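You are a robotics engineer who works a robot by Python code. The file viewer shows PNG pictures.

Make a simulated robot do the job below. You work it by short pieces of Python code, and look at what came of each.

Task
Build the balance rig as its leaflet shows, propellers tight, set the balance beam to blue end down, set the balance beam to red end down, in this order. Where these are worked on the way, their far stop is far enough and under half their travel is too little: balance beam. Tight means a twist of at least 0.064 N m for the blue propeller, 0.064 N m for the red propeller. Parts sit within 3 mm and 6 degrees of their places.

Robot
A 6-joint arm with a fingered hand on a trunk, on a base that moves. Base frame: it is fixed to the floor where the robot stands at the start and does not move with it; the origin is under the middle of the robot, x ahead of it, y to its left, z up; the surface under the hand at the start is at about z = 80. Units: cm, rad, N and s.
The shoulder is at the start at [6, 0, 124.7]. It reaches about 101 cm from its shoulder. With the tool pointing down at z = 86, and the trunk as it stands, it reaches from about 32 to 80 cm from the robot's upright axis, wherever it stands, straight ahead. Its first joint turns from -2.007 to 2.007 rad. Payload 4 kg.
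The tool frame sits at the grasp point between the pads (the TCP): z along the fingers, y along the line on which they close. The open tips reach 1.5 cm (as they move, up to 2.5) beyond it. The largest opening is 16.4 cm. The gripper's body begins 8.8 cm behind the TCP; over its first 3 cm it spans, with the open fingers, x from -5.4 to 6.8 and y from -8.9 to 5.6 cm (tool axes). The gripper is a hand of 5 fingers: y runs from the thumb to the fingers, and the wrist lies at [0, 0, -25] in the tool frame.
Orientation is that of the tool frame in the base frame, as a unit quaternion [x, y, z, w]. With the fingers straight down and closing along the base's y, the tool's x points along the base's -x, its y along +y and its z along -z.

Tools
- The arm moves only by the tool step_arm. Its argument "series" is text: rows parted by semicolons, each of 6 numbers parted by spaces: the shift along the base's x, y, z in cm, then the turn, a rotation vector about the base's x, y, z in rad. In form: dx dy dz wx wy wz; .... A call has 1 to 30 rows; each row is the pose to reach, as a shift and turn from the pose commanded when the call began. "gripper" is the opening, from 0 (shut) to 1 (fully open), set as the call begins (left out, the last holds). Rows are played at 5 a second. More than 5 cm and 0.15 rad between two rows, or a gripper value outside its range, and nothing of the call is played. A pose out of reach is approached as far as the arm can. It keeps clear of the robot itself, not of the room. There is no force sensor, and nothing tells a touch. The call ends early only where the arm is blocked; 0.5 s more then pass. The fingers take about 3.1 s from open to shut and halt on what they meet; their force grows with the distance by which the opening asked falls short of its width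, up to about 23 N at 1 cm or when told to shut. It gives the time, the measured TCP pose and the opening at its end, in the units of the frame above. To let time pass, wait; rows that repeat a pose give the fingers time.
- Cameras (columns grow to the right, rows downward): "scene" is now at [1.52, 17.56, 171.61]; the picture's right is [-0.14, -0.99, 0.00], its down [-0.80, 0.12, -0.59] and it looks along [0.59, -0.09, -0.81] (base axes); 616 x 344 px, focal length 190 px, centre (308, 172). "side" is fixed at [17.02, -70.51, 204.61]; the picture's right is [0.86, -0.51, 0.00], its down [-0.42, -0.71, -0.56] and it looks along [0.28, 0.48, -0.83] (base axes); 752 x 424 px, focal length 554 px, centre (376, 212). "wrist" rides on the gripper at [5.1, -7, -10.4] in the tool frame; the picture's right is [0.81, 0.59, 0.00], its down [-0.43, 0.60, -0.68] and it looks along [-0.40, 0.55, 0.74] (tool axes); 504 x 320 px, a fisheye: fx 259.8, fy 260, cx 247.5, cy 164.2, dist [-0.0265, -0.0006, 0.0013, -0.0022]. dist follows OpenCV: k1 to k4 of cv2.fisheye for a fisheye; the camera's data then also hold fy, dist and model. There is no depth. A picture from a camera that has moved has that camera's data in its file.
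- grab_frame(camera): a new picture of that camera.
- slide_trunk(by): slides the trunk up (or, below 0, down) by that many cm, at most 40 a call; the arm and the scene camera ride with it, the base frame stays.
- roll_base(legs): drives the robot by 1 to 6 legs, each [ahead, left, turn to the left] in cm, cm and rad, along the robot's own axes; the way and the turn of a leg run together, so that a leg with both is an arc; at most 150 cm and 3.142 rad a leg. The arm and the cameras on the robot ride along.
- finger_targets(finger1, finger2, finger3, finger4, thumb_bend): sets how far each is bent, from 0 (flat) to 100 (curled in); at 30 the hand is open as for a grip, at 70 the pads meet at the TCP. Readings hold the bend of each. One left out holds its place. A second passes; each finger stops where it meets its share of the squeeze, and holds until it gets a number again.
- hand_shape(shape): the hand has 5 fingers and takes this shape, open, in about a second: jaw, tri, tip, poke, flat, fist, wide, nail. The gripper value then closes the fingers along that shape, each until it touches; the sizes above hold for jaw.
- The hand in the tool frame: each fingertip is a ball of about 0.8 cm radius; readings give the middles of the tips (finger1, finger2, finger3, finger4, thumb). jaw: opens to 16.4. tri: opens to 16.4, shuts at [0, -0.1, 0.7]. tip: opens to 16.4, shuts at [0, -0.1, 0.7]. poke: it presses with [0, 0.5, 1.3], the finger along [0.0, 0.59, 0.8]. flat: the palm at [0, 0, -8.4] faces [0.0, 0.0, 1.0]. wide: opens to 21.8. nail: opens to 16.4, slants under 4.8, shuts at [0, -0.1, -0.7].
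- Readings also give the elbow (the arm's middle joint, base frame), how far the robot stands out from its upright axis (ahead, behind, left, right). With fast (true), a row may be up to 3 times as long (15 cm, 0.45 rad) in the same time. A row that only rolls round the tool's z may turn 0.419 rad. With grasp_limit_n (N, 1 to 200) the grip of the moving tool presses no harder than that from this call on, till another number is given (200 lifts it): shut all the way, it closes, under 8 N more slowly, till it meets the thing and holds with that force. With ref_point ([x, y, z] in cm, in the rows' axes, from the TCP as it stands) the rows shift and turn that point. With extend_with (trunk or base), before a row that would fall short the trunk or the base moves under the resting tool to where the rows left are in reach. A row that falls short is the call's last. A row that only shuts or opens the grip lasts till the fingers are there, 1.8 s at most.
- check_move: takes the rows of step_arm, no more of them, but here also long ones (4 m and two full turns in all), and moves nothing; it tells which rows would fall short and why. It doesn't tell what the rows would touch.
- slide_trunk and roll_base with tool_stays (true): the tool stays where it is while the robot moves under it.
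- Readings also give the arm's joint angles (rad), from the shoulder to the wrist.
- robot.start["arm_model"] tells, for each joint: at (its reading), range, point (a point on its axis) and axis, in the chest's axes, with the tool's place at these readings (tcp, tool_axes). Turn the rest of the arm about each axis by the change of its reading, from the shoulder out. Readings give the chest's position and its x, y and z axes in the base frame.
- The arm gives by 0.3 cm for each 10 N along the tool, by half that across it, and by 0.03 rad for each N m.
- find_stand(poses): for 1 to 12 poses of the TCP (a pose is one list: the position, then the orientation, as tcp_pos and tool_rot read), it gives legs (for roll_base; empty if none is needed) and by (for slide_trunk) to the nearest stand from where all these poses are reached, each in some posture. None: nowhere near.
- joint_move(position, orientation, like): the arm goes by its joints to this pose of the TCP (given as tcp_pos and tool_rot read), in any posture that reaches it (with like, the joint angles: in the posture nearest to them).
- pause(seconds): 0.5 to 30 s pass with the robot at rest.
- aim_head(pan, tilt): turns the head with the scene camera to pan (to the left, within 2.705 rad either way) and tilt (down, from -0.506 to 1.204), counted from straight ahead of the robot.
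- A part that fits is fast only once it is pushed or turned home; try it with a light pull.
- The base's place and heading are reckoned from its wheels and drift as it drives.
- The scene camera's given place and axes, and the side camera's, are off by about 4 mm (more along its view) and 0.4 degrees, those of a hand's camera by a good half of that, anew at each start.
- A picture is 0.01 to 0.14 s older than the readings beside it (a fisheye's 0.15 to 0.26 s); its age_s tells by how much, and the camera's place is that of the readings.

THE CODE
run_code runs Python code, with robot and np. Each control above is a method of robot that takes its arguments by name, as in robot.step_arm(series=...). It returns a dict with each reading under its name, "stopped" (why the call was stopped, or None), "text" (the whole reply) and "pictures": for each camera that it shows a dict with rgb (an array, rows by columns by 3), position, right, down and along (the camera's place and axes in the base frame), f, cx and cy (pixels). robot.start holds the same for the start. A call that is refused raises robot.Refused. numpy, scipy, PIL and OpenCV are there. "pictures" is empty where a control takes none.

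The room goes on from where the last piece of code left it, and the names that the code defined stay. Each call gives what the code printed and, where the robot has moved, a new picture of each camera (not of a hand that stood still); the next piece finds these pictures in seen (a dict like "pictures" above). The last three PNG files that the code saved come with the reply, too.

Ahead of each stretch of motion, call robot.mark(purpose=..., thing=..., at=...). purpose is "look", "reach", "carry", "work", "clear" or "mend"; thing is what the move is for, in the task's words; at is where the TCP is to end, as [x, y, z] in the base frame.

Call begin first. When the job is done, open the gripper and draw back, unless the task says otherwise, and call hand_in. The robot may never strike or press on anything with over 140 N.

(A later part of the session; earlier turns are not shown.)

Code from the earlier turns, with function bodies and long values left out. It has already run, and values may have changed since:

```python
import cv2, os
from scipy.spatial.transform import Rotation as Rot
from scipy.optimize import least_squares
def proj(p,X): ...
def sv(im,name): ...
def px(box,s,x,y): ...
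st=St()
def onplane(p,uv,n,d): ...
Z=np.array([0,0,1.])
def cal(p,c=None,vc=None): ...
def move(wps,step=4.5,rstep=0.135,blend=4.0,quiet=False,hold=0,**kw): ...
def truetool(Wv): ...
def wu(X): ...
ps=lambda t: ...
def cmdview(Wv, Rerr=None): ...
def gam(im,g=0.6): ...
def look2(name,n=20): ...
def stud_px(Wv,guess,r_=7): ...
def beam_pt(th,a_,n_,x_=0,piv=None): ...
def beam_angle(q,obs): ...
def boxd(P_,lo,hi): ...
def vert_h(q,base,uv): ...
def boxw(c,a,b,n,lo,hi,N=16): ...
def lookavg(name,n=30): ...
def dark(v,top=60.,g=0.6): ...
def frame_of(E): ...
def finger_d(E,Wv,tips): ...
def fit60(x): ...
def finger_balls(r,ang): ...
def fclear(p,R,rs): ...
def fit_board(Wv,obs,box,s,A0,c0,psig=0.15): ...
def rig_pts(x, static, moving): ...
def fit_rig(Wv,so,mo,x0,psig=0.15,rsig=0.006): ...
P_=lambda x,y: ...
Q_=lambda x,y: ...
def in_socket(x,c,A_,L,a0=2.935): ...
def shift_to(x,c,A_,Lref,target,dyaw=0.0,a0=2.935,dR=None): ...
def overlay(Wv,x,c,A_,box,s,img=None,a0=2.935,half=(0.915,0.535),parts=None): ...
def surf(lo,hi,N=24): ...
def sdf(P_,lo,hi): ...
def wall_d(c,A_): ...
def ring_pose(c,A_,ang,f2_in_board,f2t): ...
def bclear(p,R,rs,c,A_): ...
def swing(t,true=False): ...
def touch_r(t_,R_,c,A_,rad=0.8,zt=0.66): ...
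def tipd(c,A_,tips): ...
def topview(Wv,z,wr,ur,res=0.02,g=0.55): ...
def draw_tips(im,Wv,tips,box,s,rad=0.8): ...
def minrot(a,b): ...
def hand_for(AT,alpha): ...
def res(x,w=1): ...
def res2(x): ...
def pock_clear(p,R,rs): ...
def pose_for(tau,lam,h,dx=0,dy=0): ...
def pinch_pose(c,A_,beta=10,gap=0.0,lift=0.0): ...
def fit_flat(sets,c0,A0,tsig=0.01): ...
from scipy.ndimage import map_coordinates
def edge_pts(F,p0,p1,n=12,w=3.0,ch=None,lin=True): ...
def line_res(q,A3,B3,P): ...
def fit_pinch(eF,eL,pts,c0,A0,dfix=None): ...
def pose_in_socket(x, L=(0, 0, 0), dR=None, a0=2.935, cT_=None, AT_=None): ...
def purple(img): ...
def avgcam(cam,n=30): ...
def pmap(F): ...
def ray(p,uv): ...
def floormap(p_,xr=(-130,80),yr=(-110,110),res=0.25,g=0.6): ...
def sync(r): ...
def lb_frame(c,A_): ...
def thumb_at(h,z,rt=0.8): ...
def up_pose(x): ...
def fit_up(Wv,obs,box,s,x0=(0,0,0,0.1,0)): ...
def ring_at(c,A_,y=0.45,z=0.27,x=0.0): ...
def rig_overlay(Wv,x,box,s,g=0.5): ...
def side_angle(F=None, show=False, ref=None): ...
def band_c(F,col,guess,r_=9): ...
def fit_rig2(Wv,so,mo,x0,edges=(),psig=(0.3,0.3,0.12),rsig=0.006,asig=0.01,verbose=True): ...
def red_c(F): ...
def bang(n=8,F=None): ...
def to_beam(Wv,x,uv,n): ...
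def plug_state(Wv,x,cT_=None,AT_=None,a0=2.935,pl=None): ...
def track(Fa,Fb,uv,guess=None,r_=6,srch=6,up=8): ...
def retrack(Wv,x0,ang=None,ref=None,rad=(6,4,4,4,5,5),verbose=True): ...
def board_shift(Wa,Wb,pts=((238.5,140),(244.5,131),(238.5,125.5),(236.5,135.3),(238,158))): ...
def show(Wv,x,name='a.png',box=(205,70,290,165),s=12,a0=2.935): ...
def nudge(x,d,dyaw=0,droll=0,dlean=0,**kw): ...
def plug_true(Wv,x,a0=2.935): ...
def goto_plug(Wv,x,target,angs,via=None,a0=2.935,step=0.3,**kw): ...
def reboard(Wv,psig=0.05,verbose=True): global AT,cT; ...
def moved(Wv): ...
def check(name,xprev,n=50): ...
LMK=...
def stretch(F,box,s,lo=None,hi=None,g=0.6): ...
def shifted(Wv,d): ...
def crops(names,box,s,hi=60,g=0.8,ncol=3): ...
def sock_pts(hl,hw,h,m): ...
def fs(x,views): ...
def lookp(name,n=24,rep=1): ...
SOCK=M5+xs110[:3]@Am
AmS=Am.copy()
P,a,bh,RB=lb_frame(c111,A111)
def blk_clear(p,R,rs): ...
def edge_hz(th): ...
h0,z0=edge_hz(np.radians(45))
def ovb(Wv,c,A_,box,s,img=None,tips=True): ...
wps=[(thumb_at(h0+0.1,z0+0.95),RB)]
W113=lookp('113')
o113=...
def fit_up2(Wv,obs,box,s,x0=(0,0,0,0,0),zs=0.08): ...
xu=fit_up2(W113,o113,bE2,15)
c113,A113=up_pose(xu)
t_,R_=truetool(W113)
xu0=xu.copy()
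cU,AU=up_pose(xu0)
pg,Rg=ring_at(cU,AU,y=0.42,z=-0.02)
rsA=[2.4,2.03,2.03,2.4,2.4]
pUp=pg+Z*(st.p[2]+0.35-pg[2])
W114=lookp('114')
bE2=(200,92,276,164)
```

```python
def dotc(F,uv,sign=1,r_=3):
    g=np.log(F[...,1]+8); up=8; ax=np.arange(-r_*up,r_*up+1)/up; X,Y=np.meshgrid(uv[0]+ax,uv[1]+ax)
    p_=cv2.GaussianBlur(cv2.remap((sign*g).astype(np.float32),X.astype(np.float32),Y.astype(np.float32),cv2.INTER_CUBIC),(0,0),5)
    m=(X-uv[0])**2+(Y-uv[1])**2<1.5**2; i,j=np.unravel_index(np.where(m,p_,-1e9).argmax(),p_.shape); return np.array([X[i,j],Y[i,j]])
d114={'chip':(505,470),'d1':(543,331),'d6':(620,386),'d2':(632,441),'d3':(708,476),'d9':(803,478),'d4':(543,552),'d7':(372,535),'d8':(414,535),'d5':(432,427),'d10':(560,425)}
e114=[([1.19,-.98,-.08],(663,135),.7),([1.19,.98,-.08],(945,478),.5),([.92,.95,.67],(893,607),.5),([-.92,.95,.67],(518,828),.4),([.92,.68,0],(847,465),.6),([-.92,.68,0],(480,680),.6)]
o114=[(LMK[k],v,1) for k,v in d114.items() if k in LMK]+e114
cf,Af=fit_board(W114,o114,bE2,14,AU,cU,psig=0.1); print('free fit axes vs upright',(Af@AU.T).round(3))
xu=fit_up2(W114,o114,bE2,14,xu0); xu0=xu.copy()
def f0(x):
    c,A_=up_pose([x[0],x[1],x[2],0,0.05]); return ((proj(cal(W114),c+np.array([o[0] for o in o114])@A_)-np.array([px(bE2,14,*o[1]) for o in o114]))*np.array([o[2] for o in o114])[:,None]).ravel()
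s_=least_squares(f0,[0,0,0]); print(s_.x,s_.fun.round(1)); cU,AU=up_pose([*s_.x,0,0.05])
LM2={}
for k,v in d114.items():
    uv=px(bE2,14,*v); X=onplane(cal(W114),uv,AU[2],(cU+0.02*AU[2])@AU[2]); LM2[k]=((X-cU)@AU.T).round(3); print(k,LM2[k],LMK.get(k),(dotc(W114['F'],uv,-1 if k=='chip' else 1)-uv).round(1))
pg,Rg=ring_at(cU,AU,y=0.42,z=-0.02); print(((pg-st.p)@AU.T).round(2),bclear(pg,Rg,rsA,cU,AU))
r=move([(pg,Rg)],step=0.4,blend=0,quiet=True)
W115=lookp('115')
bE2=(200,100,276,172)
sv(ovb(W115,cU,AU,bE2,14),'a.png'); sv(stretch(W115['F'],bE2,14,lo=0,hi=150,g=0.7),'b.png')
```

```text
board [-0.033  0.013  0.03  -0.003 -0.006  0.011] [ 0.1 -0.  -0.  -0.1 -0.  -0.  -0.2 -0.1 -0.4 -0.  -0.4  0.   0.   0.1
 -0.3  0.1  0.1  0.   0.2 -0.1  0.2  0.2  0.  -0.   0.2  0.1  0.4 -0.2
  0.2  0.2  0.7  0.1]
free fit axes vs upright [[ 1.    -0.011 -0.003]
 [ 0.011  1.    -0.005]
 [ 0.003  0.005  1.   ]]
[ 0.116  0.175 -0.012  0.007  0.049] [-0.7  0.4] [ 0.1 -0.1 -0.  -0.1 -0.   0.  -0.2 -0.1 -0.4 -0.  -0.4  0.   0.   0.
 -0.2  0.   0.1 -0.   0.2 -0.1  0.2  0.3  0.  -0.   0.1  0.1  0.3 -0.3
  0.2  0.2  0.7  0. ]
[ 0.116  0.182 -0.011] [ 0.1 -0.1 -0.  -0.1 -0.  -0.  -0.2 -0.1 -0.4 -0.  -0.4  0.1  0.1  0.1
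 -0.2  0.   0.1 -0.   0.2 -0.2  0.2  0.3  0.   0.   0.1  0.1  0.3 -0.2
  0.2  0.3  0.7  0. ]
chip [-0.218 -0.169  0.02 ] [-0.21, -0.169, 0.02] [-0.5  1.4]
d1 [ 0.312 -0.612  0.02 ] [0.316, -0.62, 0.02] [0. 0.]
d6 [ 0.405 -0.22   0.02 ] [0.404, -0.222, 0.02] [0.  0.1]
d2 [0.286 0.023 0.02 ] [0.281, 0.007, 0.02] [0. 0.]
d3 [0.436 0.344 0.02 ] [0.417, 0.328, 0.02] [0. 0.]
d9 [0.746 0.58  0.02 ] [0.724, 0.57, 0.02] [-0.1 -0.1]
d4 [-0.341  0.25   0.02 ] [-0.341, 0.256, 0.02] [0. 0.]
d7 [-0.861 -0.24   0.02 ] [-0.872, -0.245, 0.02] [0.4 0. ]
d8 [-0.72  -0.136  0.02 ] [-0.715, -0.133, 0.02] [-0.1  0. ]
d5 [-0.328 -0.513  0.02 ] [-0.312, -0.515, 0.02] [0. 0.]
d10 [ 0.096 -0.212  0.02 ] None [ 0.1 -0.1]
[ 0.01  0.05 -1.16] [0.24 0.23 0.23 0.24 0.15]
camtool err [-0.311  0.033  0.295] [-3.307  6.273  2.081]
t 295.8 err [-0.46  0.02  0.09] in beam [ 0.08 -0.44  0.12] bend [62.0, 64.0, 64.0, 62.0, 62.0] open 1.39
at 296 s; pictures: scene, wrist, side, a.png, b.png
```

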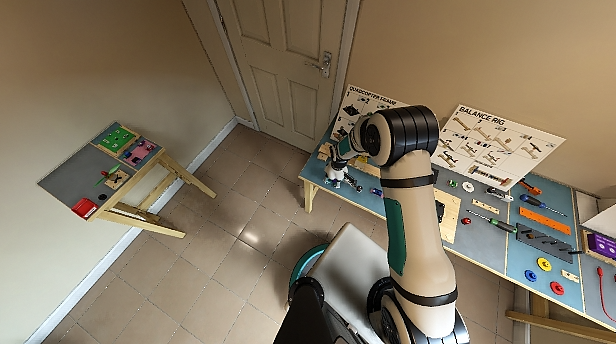

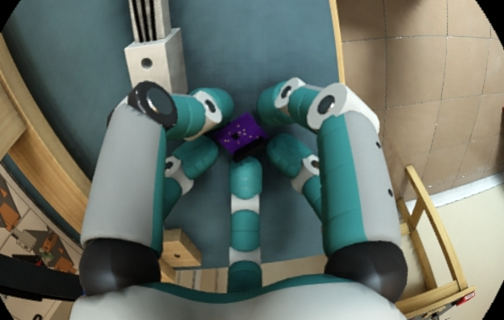

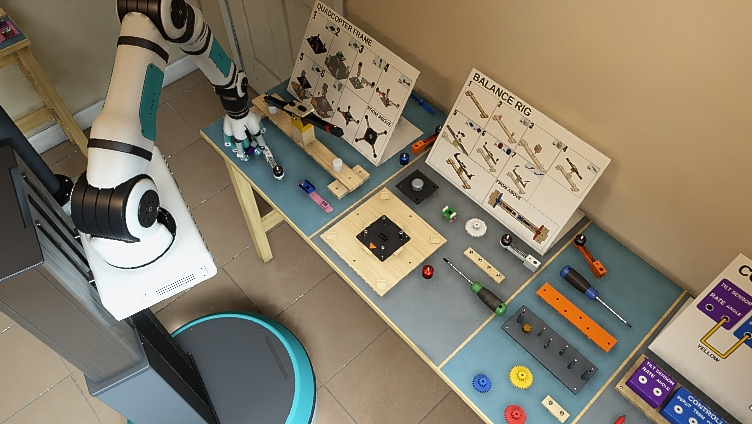

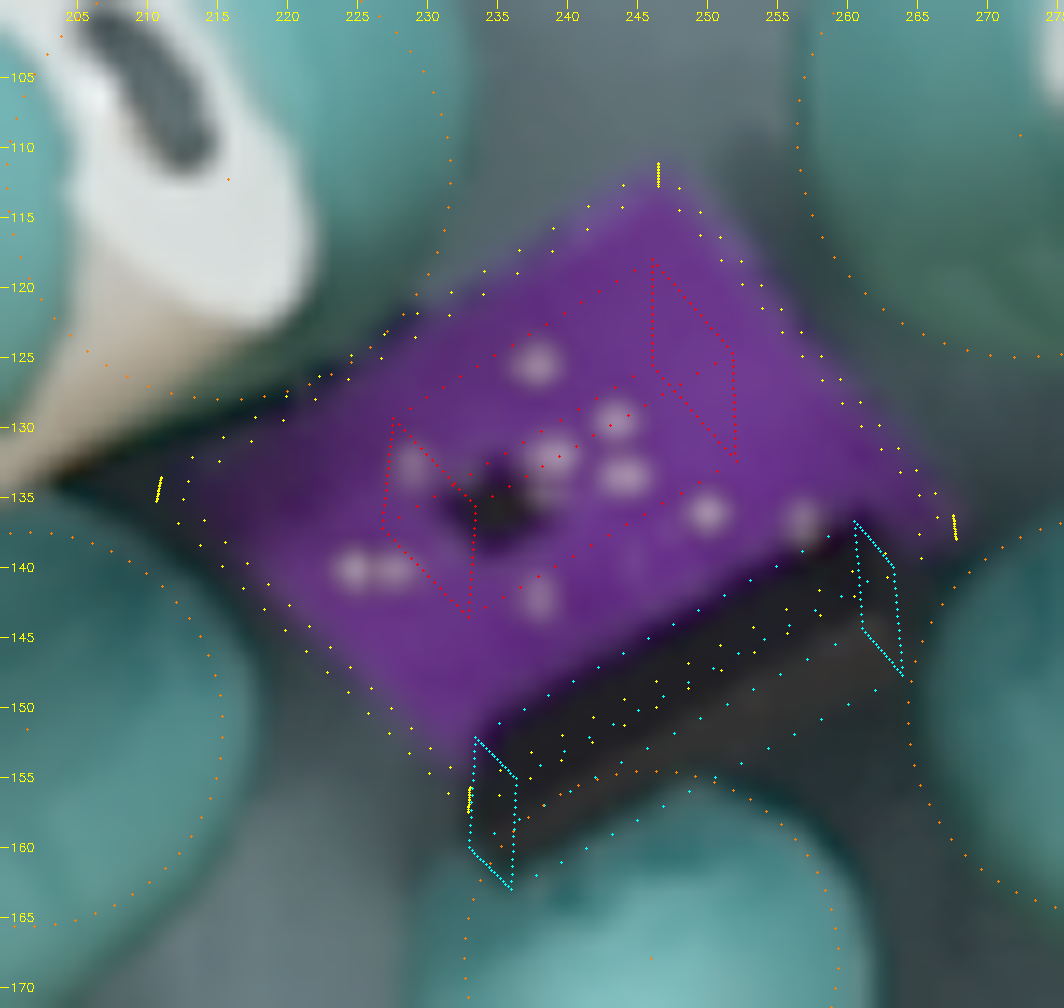

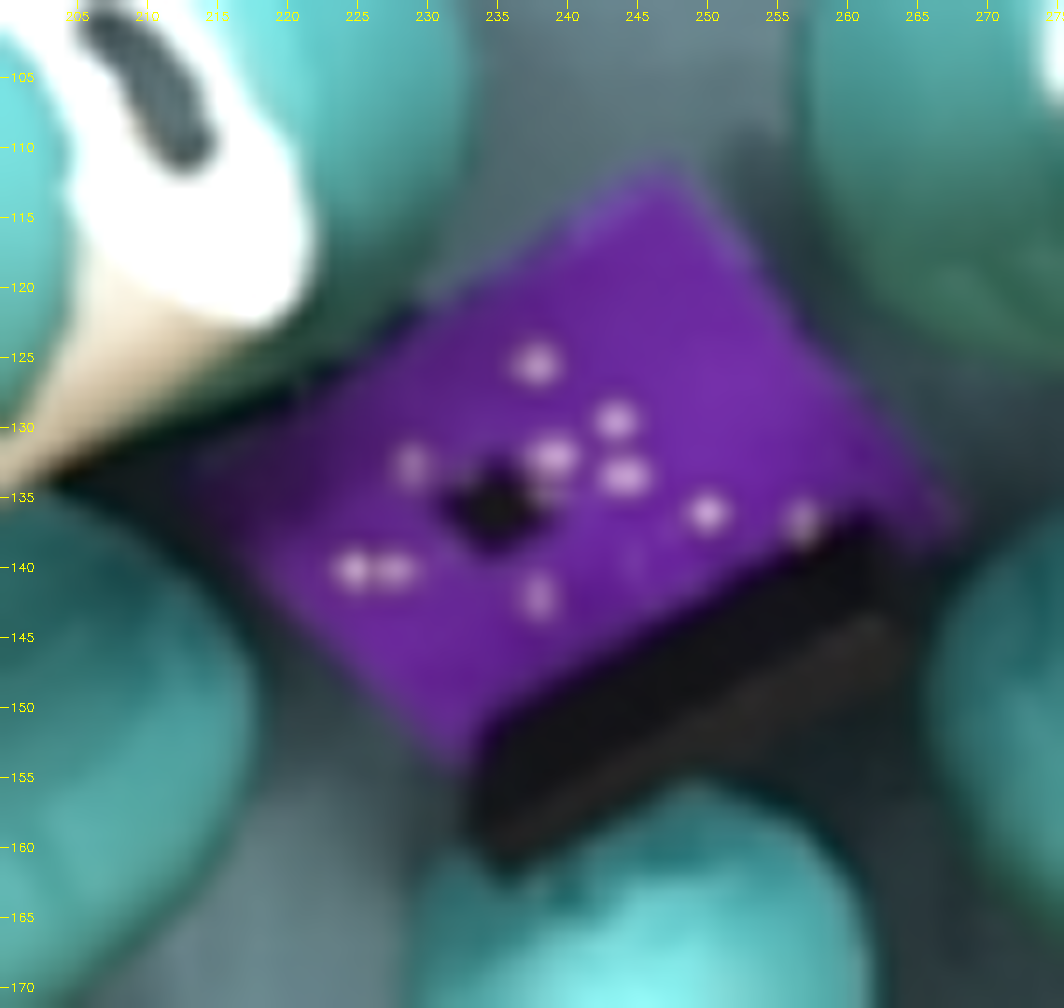

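```python
DOTS={k:v for k,v in LM2.items() if k not in('chip',)}
def autoboard(Wv,c0,A0,psig=(0.3,0.3,0.05),srch=6,skip=(),verbose=True,rs=0.3):
    q=cal(Wv); F=Wv['F']; ks=[k for k in DOTS if k not in skip]; Lx=np.array([DOTS[k] for k in ks]); g=np.log(F[...,1]+8).astype(np.float32); hp=cv2.GaussianBlur(g,(0,0),0.7)-cv2.GaussianBlur(g,(0,0),2.2)
    uv0=proj(q,c0+Lx@A0); ch=proj(q,c0+LM2['chip']@A0)[0]; best=(-1e9,0)
    for dx in np.arange(-srch,srch+.1,.5):
        for dy in np.arange(-srch,srch+.1,.5):
            sc=np.minimum(map_coordinates(hp,[uv0[:,1]+dy,uv0[:,0]+dx],order=1),0.25).sum()-np.maximum(map_coordinates(hp,[[ch[1]+dy],[ch[0]+dx]],order=1),-0.3).sum()*2
            if sc>best[0]: best=(sc,np.array([dx,dy]))
    uv=uv0+best[1]; c,A_=c0,A0
    for it in range(2):
        uv=np.array([dotc(F,u_) for u_ in uv]); w_=np.clip(map_coordinates(hp,[uv[:,1],uv[:,0]],order=1)/0.12,0.02,1)[:,None]*np.array([0.5 if k in('d7','d8','d9','d10') else 1 for k in ks])[:,None]
        def f(x):
            A_=Rot.from_rotvec(x[3:]).apply(A0); return np.r_[((proj(q,c0+x[:3]@A0+Lx@A_)-uv)*w_/0.2).ravel(),x[:3]/np.array(psig),x[3:]/rs]
        s_=least_squares(f,np.zeros(6),loss='soft_l1'); c=c0+s_.x[:3]@A0; A_=Rot.from_rotvec(s_.x[3:]).apply(A0); res_=proj(q,c+Lx@A_)-uv; uv=proj(q,c+Lx@A_)
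    if verbose: print('board shift',s_.x[:3].round(2),'turn(deg, board axes)',np.degrees(A0@s_.x[3:]).round(1),'rms px',np.sqrt((res_**2*w_**2).sum()/(w_**2).sum()).round(2),'w',w_.ravel().round(1))
    return c,A_
c_,A_=autoboard(W115,cU,AU,psig=(.05,.05,.3))
r=move([(st.p-0.16*Z,None)],hold=1,quiet=True,grasp_limit_n=20)
r=robot.finger_targets(finger1=64,finger2=66,finger3=66,finger4=64,thumb_bend=63)
W116=lookp('116'); print(W116['tips'])
c116,A116=autoboard(W116,cU,AU,psig=(.1,.1,.1))
t_,R_=truetool(W116); print(((t_+R_.apply(W116['tips'])-c116)@A116.T).round(2))
sv(ovb(W116,c116,A116,bE2,14),'a.png')
```

```text
board shift [ 0.02  0.03 -0.09] turn(deg, board axes) [ 0.6 -0.6 -0.4] rms px 0.32 w [1.  1.  1.  1.  0.5 1.  0.5 0.5 1.  0.5]
camtool err [-0.295  0.147  0.315] [-2.252  4.398  9.298]
t 298.4 err [-0.26  0.17  0.26] in beam [ 0.12 -0.22  0.32] bend [64.0, 66.0, 66.0, 64.0, 63.0] open 1.03
[[ 1.99 -0.61  0.7 ]
 [ 0.89  1.45  0.72]
 [-0.86  1.42  0.66]
 [-1.9  -0.61  0.68]
 [-0.02 -2.3   0.68]]
board shift [-0.01  0.13 -0.27] turn(deg, board axes) [0.1 2.6 3. ] rms px 0.47 w [1.  1.  1.  1.  0.5 1.  0.5 0.5 1.  0.5]
[[ 2.01 -0.23 -0.03]
 [ 0.82  1.78 -0.  ]
 [-0.92  1.67  0.13]
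 [-1.87 -0.4   0.14]
 [ 0.08 -2.01  0.06]]
at 298 s; pictures: scene, wrist, side, a.png
```

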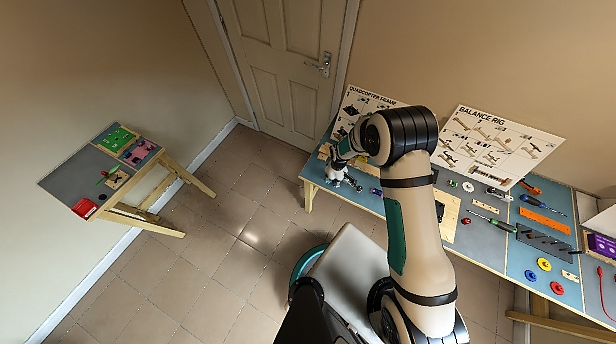

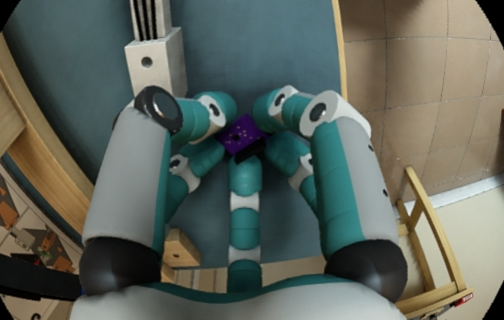

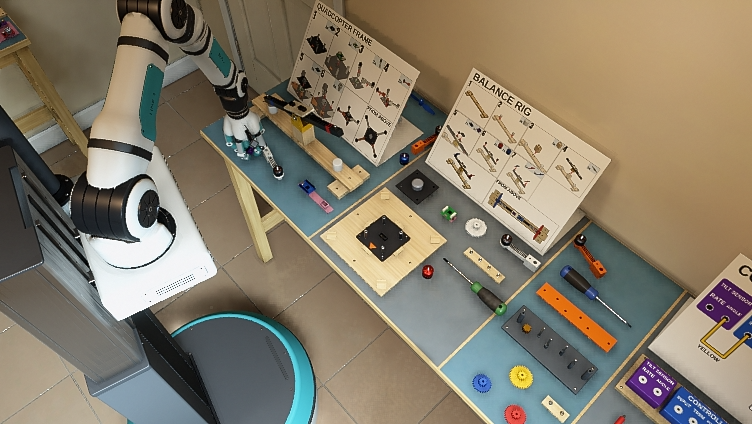

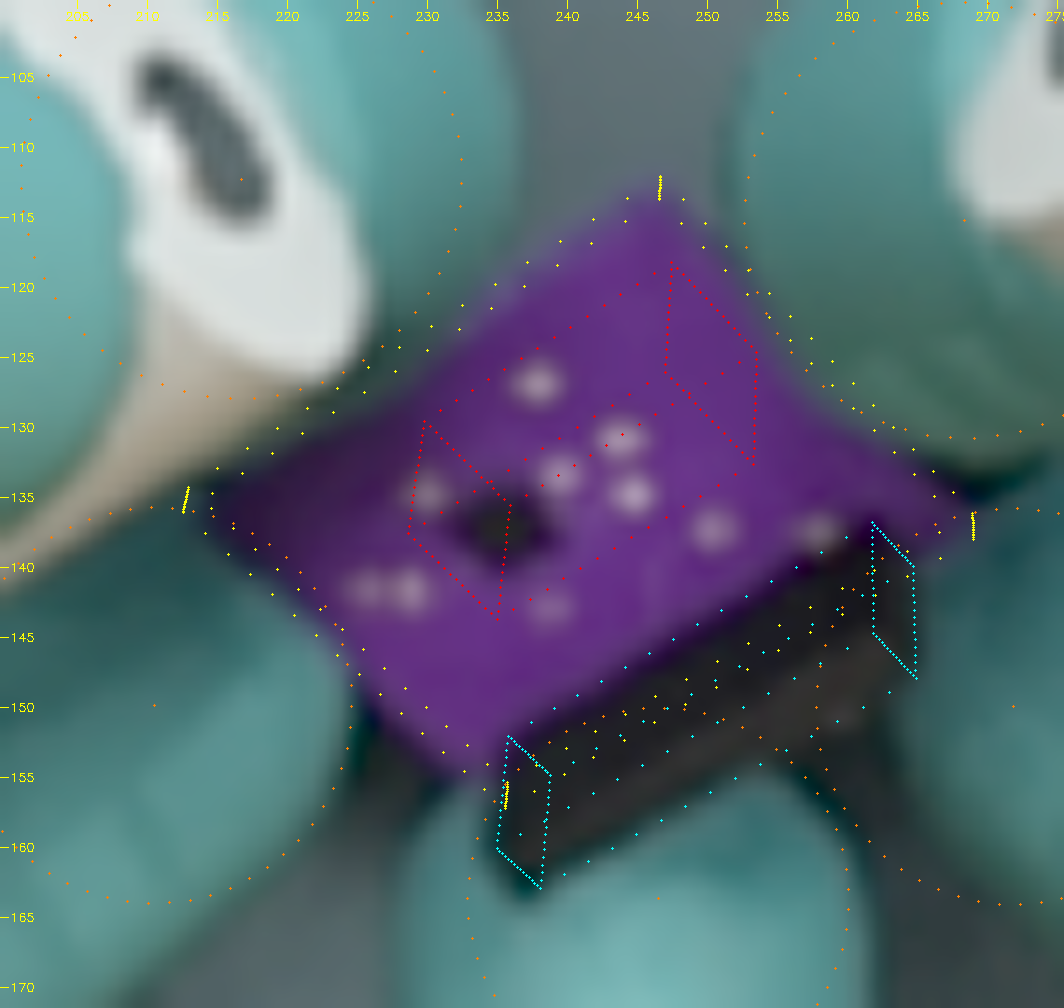

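```python
r=robot.finger_targets(finger1=67,finger2=69,finger3=69,finger4=67,thumb_bend=67)
W117=lookp('117'); print(W117['tips'])
c117,A117=autoboard(W117,cU,AU,psig=(.1,.1,.1))
t_,R_=truetool(W117); print(((t_+R_.apply(W117['tips'])-c117)@A117.T).round(2))
sv(ovb(W117,c117,A117,bE2,14),'a.png'); sv(stretch(W117['F'],bE2,14,lo=0,hi=150,g=0.7),'b.png')
```

```text
camtool err [-0.223  0.126  0.594] [-2.32   4.512  8.935]
t 300.3 err [-0.33  0.11  0.53] in beam [-0.02 -0.3   0.56] bend [63.0, 66.0, 65.0, 65.0, 65.0] open 0.75
[[ 1.83 -0.46  0.9 ]
 [ 0.7   1.15  0.8 ]
 [-0.86  1.11  0.93]
 [-1.61 -0.34  0.72]
 [-0.02 -1.88  0.72]]
board shift [ 0.08  0.06 -0.29] turn(deg, board axes) [ 7.  -2.2  0.3] rms px 0.44 w [1.  1.  1.  1.  0.5 1.  0.2 0.5 0.  0.5]
[[ 1.75 -0.09 -0.06]
 [ 0.62  1.5   0.19]
 [-0.93  1.48 -0.01]
 [-1.69  0.02 -0.02]
 [-0.11 -1.51 -0.14]]
at 300 s; pictures: scene, wrist, side, a.png, b.png
```

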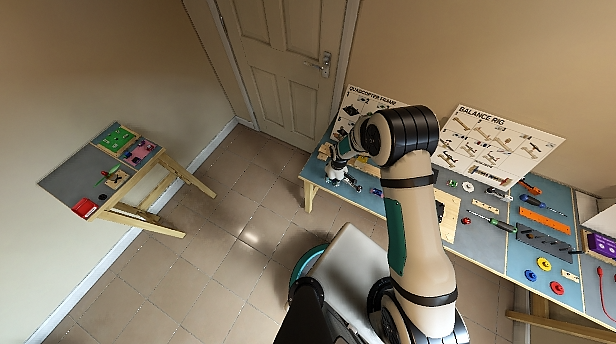

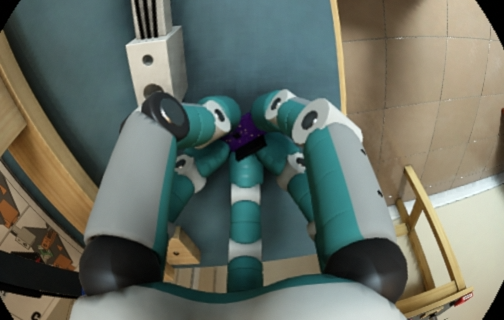

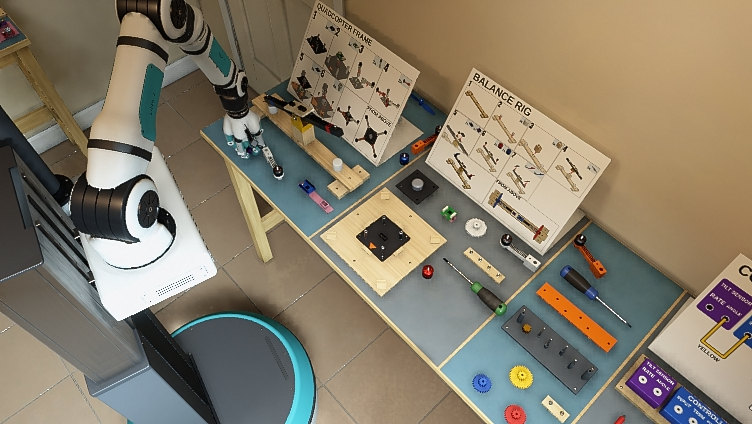

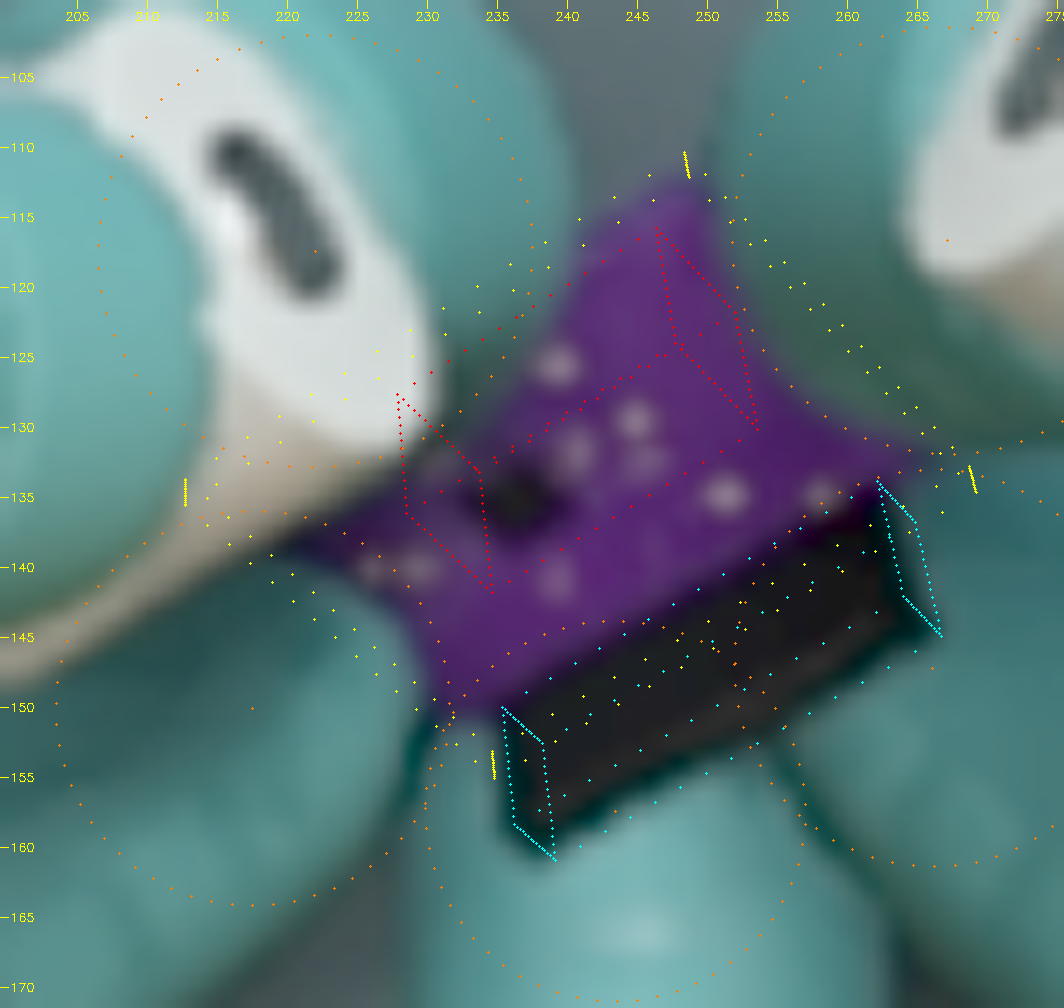

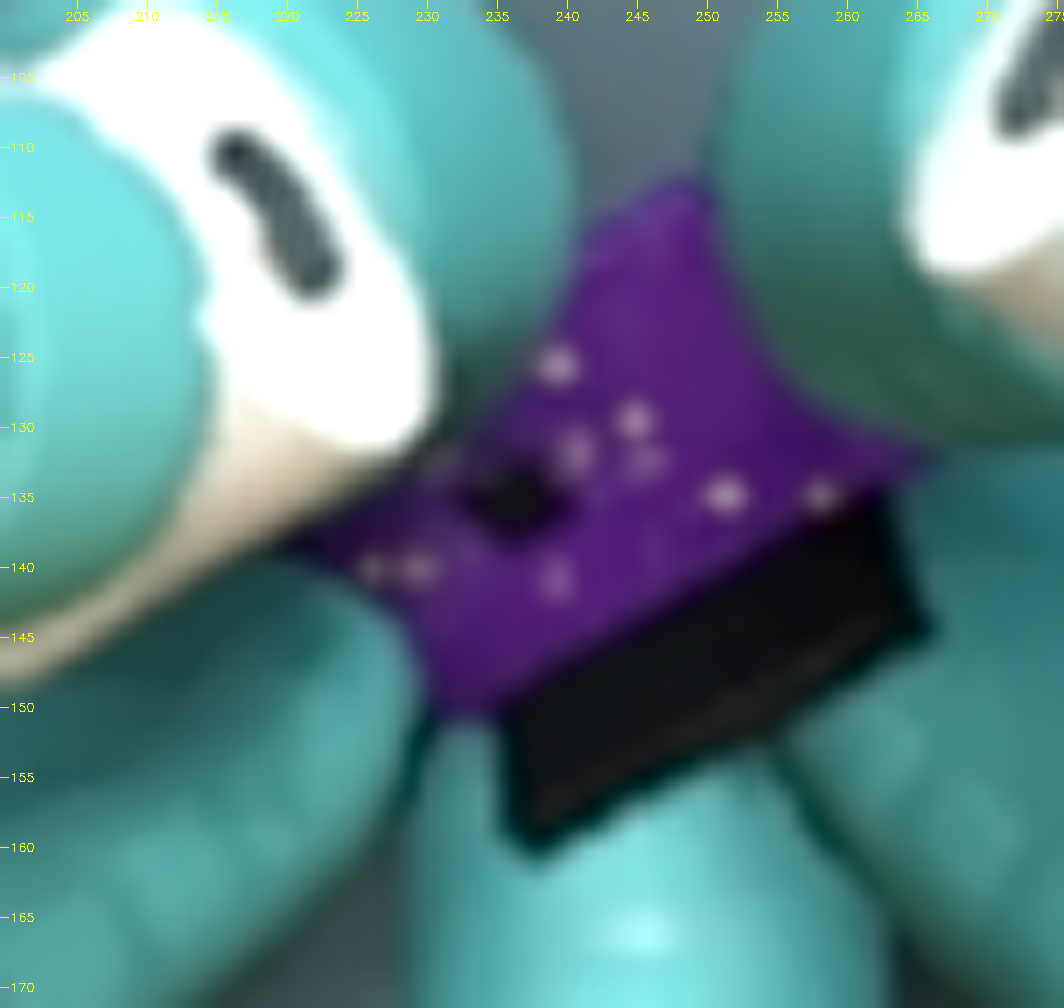

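```python
robot.mark(purpose='carry',thing='purple board',at=[float(v) for v in (SOCK+2.5*AmS[2]).round(1)])
r=move([(st.p+3.0*Z,None)],step=0.8,quiet=True)
W118=lookp('118'); print(W118['tips'])
t7,R7=truetool(W117); cT=R7.inv().apply(c117-t7)+[0,0,-0.3]; AT=R7.inv().apply(A117)
t_,R_=truetool(W118); c118,A118=autoboard(W118,t_+R_.apply(cT),R_.apply(AT),psig=(.2,.2,.15),skip=('d5',))
print(((t_+R_.apply(W118['tips'])-c118)@A118.T).round(2))
sv(ovb(W118,c118,A118,bE2,14),'a.png'); sv(stretch(W118['F'],bE2,14,lo=0,hi=150,g=0.7),'b.png')
```

```text
camtool err [-0.332  0.026  0.106] [-3.304  3.265  8.049]
t 302.3 err [-0.45  0.08 -0.  ] in beam [ 0.17 -0.42  0.06] bend [65.0, 67.0, 67.0, 67.0, 68.0] open 0.3
[[ 1.57 -0.61  0.92]
 [ 0.76  0.89  0.78]
 [-0.77  0.82  0.76]
 [-1.27 -0.68  0.62]
 [ 0.02 -1.42  0.91]]
board shift [0.14 0.14 0.48] turn(deg, board axes) [ -5.2 -12.7  -7.6] rms px 0.72 w [0.1 0.  0.  0.7 0.  1.  0.3 0.5 0. ]
[[ 1.46 -0.6  -0.53]
 [ 0.82  0.99 -0.54]
 [-0.66  1.1  -0.93]
 [-1.35 -0.33 -1.  ]
 [-0.12 -1.21 -0.97]]
at 302 s; pictures: scene, wrist, side, a.png, b.png
```

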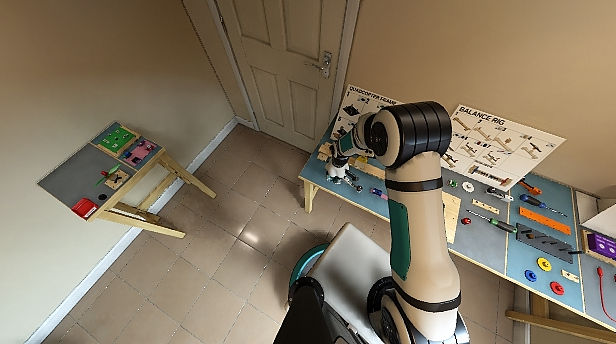

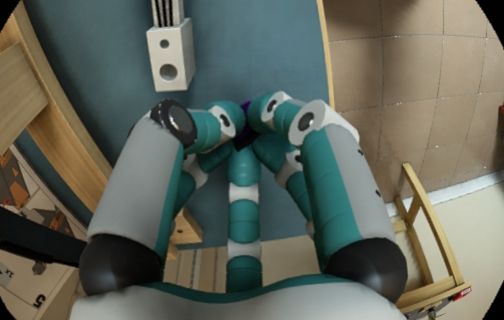

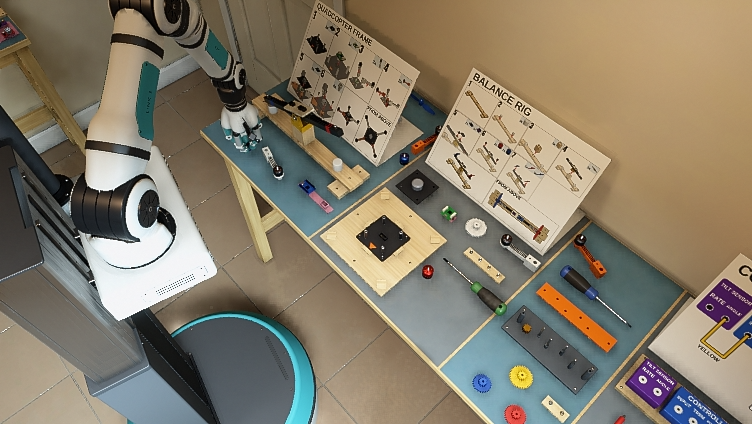

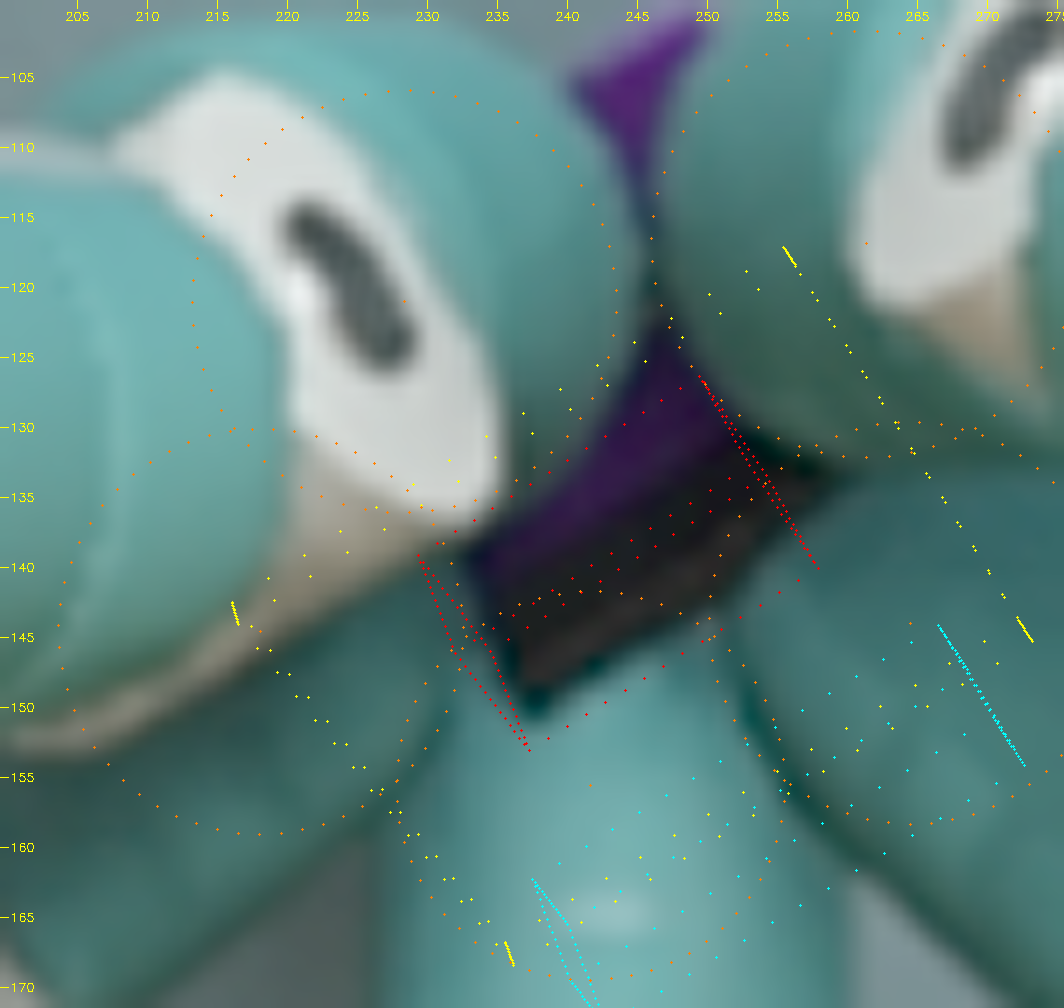

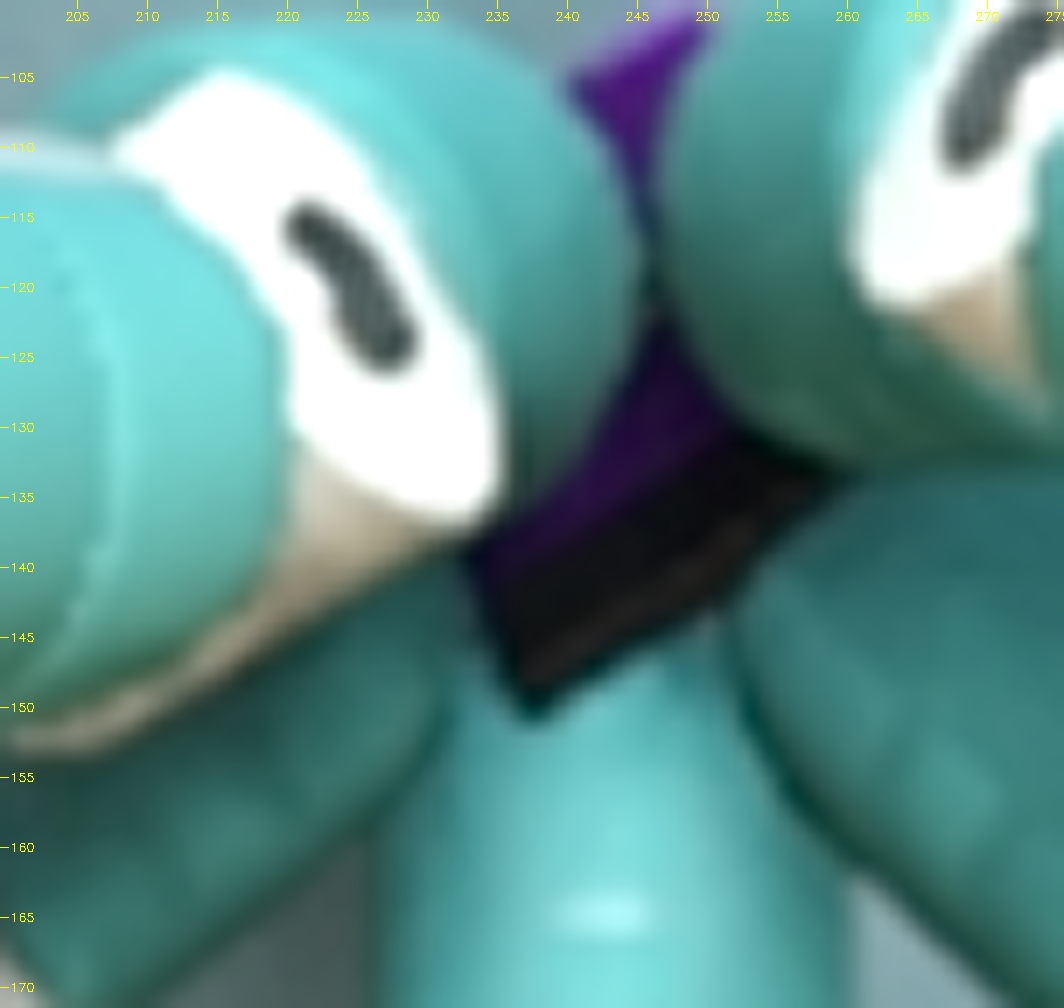

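```python
o118=[([-.92,.95,.67],(535,728),1),([-.92,.68,0],(462,545),.7),([.92,.95,.67],(880,470),.3),([1.19,-.98,-.08],(712,-12),.5),([0.55,-.98,-.08],(590,72),.2),([.92,.68,0],(800,385),.2)]
c118,A118=fit_board(W118,o118,bE2,14,R_.apply(AT),t_+R_.apply(cT+[0,0,0.7]),psig=0.3)
print('in tool',R_.inv().apply(c118-t_).round(2),(R_.inv().apply(A118)).round(2))
Lb=(t_+R_.apply(W118['tips'])-c118)@A118.T; print(Lb.round(2)); print(boxd(Lb,[-1.19,-.98,-.16],[1.19,.98,0]).round(2),boxd(Lb,[-.92,.68,0],[.92,.95,.67]).round(2))
print('plug bottom z',[(c118+np.array([sx*.65,sy*.275,-.91])@A118)[2].round(2) for sx in(1,-1) for sy in(1,-1)],'table',(cU-0.91*Z)[2])
bE3=(200,88,276,160)
sv(ovb(W118,c118,A118,bE3,14),'a.png')
```

```text
board [ 0.038 -0.385 -0.072  0.117 -0.197 -0.122] [-0.1 -0.5 -0.1  1.8  1.1  0.1  0.   0.2 -0.3  0.2  0.6 -0.7]
in tool [ 0.27 -0.7   1.25] [[ 0.96  0.12  0.27]
 [-0.15  0.98  0.12]
 [ 0.25  0.15 -0.96]]
[[ 1.17 -0.15  0.65]
 [ 0.54  1.43  0.81]
 [-0.94  1.6   0.44]
 [-1.63  0.19  0.22]
 [-0.41 -0.71  0.15]]
[0.65 0.93 0.76 0.5  0.15] [0.87 0.5  0.65 0.87 1.39]
plug bottom z [np.float64(82.09), np.float64(82.16), np.float64(82.44), np.float64(82.5)] table 80.02365810567748
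at 302 s; pictures: a.png
```

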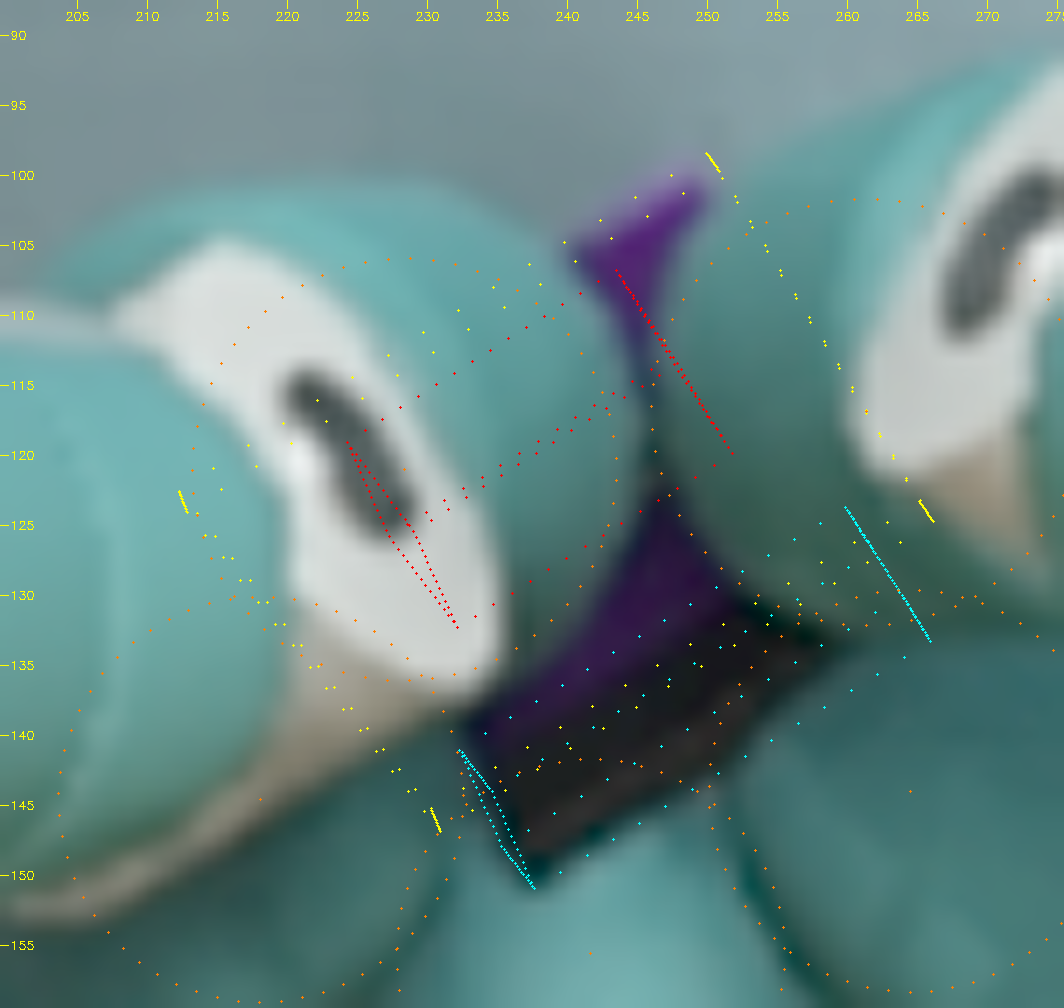

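```python
robot.mark(purpose='mend',thing='purple board',at=[float(v) for v in (st.p-2.15*Z).round(1)])
r=move([(st.p-2.15*Z,None)],step=1.0,quiet=True)
W119=lookp('119'); print(W119['tips'])
sv(stretch(W119['F'],bE3,14,lo=0,hi=150,g=0.7),'b.png')
```

```text
camtool err [-0.247  0.183  0.271] [-2.653  5.441  9.483]
t 304.1 err [-0.45  0.09  0.21] in beam [ 0.1  -0.42  0.26] bend [65.0, 68.0, 67.0, 67.0, 66.0] open 0.3
[[ 1.57 -0.61  0.92]
 [ 0.71  0.87  0.69]
 [-0.77  0.82  0.76]
 [-1.3  -0.79  0.62]
 [-0.03 -1.53  0.63]]
at 304 s; pictures: scene, wrist, side, b.png
```

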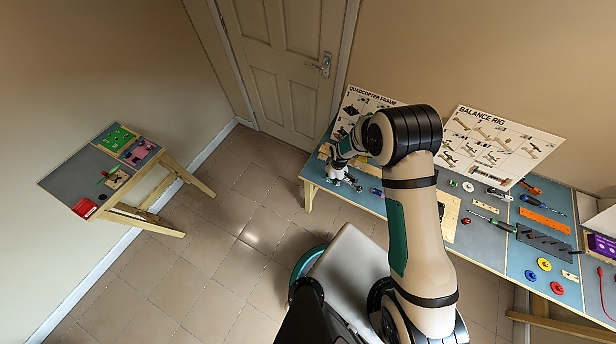

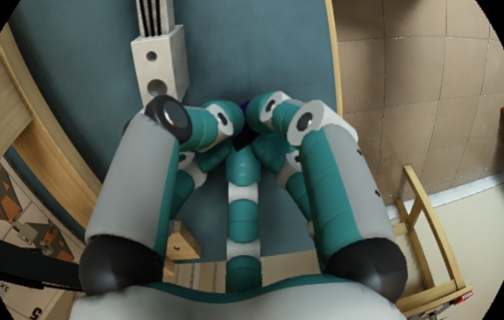

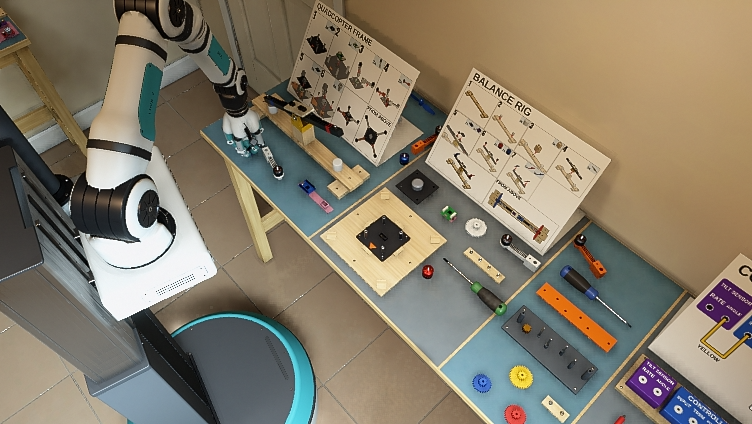

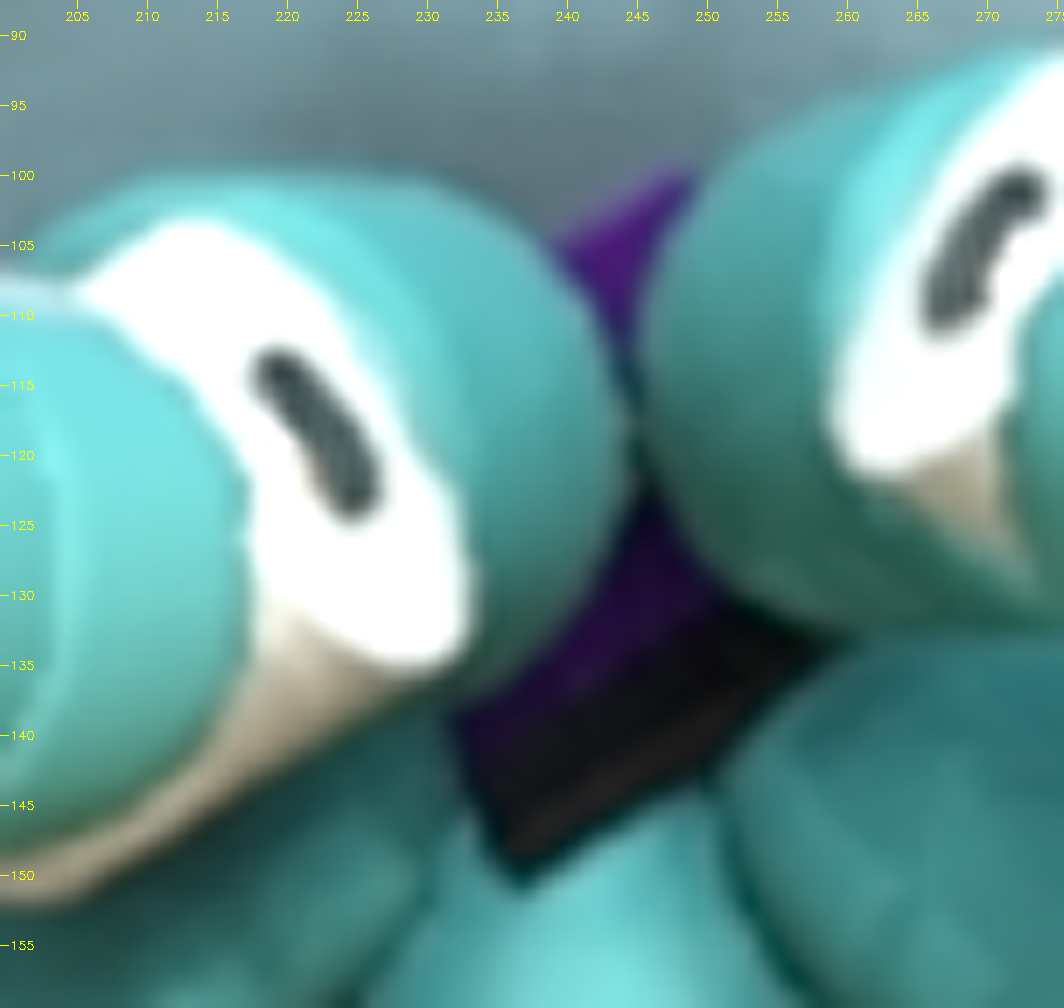

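```python
r=move([(st.p+0.17*Z,None)],quiet=True,grasp_limit_n=10)
r=robot.finger_targets(finger1=61,finger4=61,thumb_bend=59); r=robot.pause(seconds=0.5)
W120=lookp('120'); print(W120['tips'])
sv(stretch(W120['F'],bE3,14,lo=0,hi=150,g=0.7),'b.png')
```

```text
camtool err [-0.24   0.196  0.095] [-3.355  5.631  9.65 ]
t 307.4 err [-0.44  0.11  0.03] in beam [ 0.18 -0.4   0.1 ] bend [61.0, 68.0, 67.0, 61.0, 59.0] open 1.89
[[ 2.46 -0.82  0.74]
 [ 0.7   0.85  0.66]
 [-0.89  0.93  0.84]
 [-2.49 -0.84  0.68]
 [ 0.05 -3.14  0.64]]
at 307 s; pictures: scene, wrist, side, b.png
```

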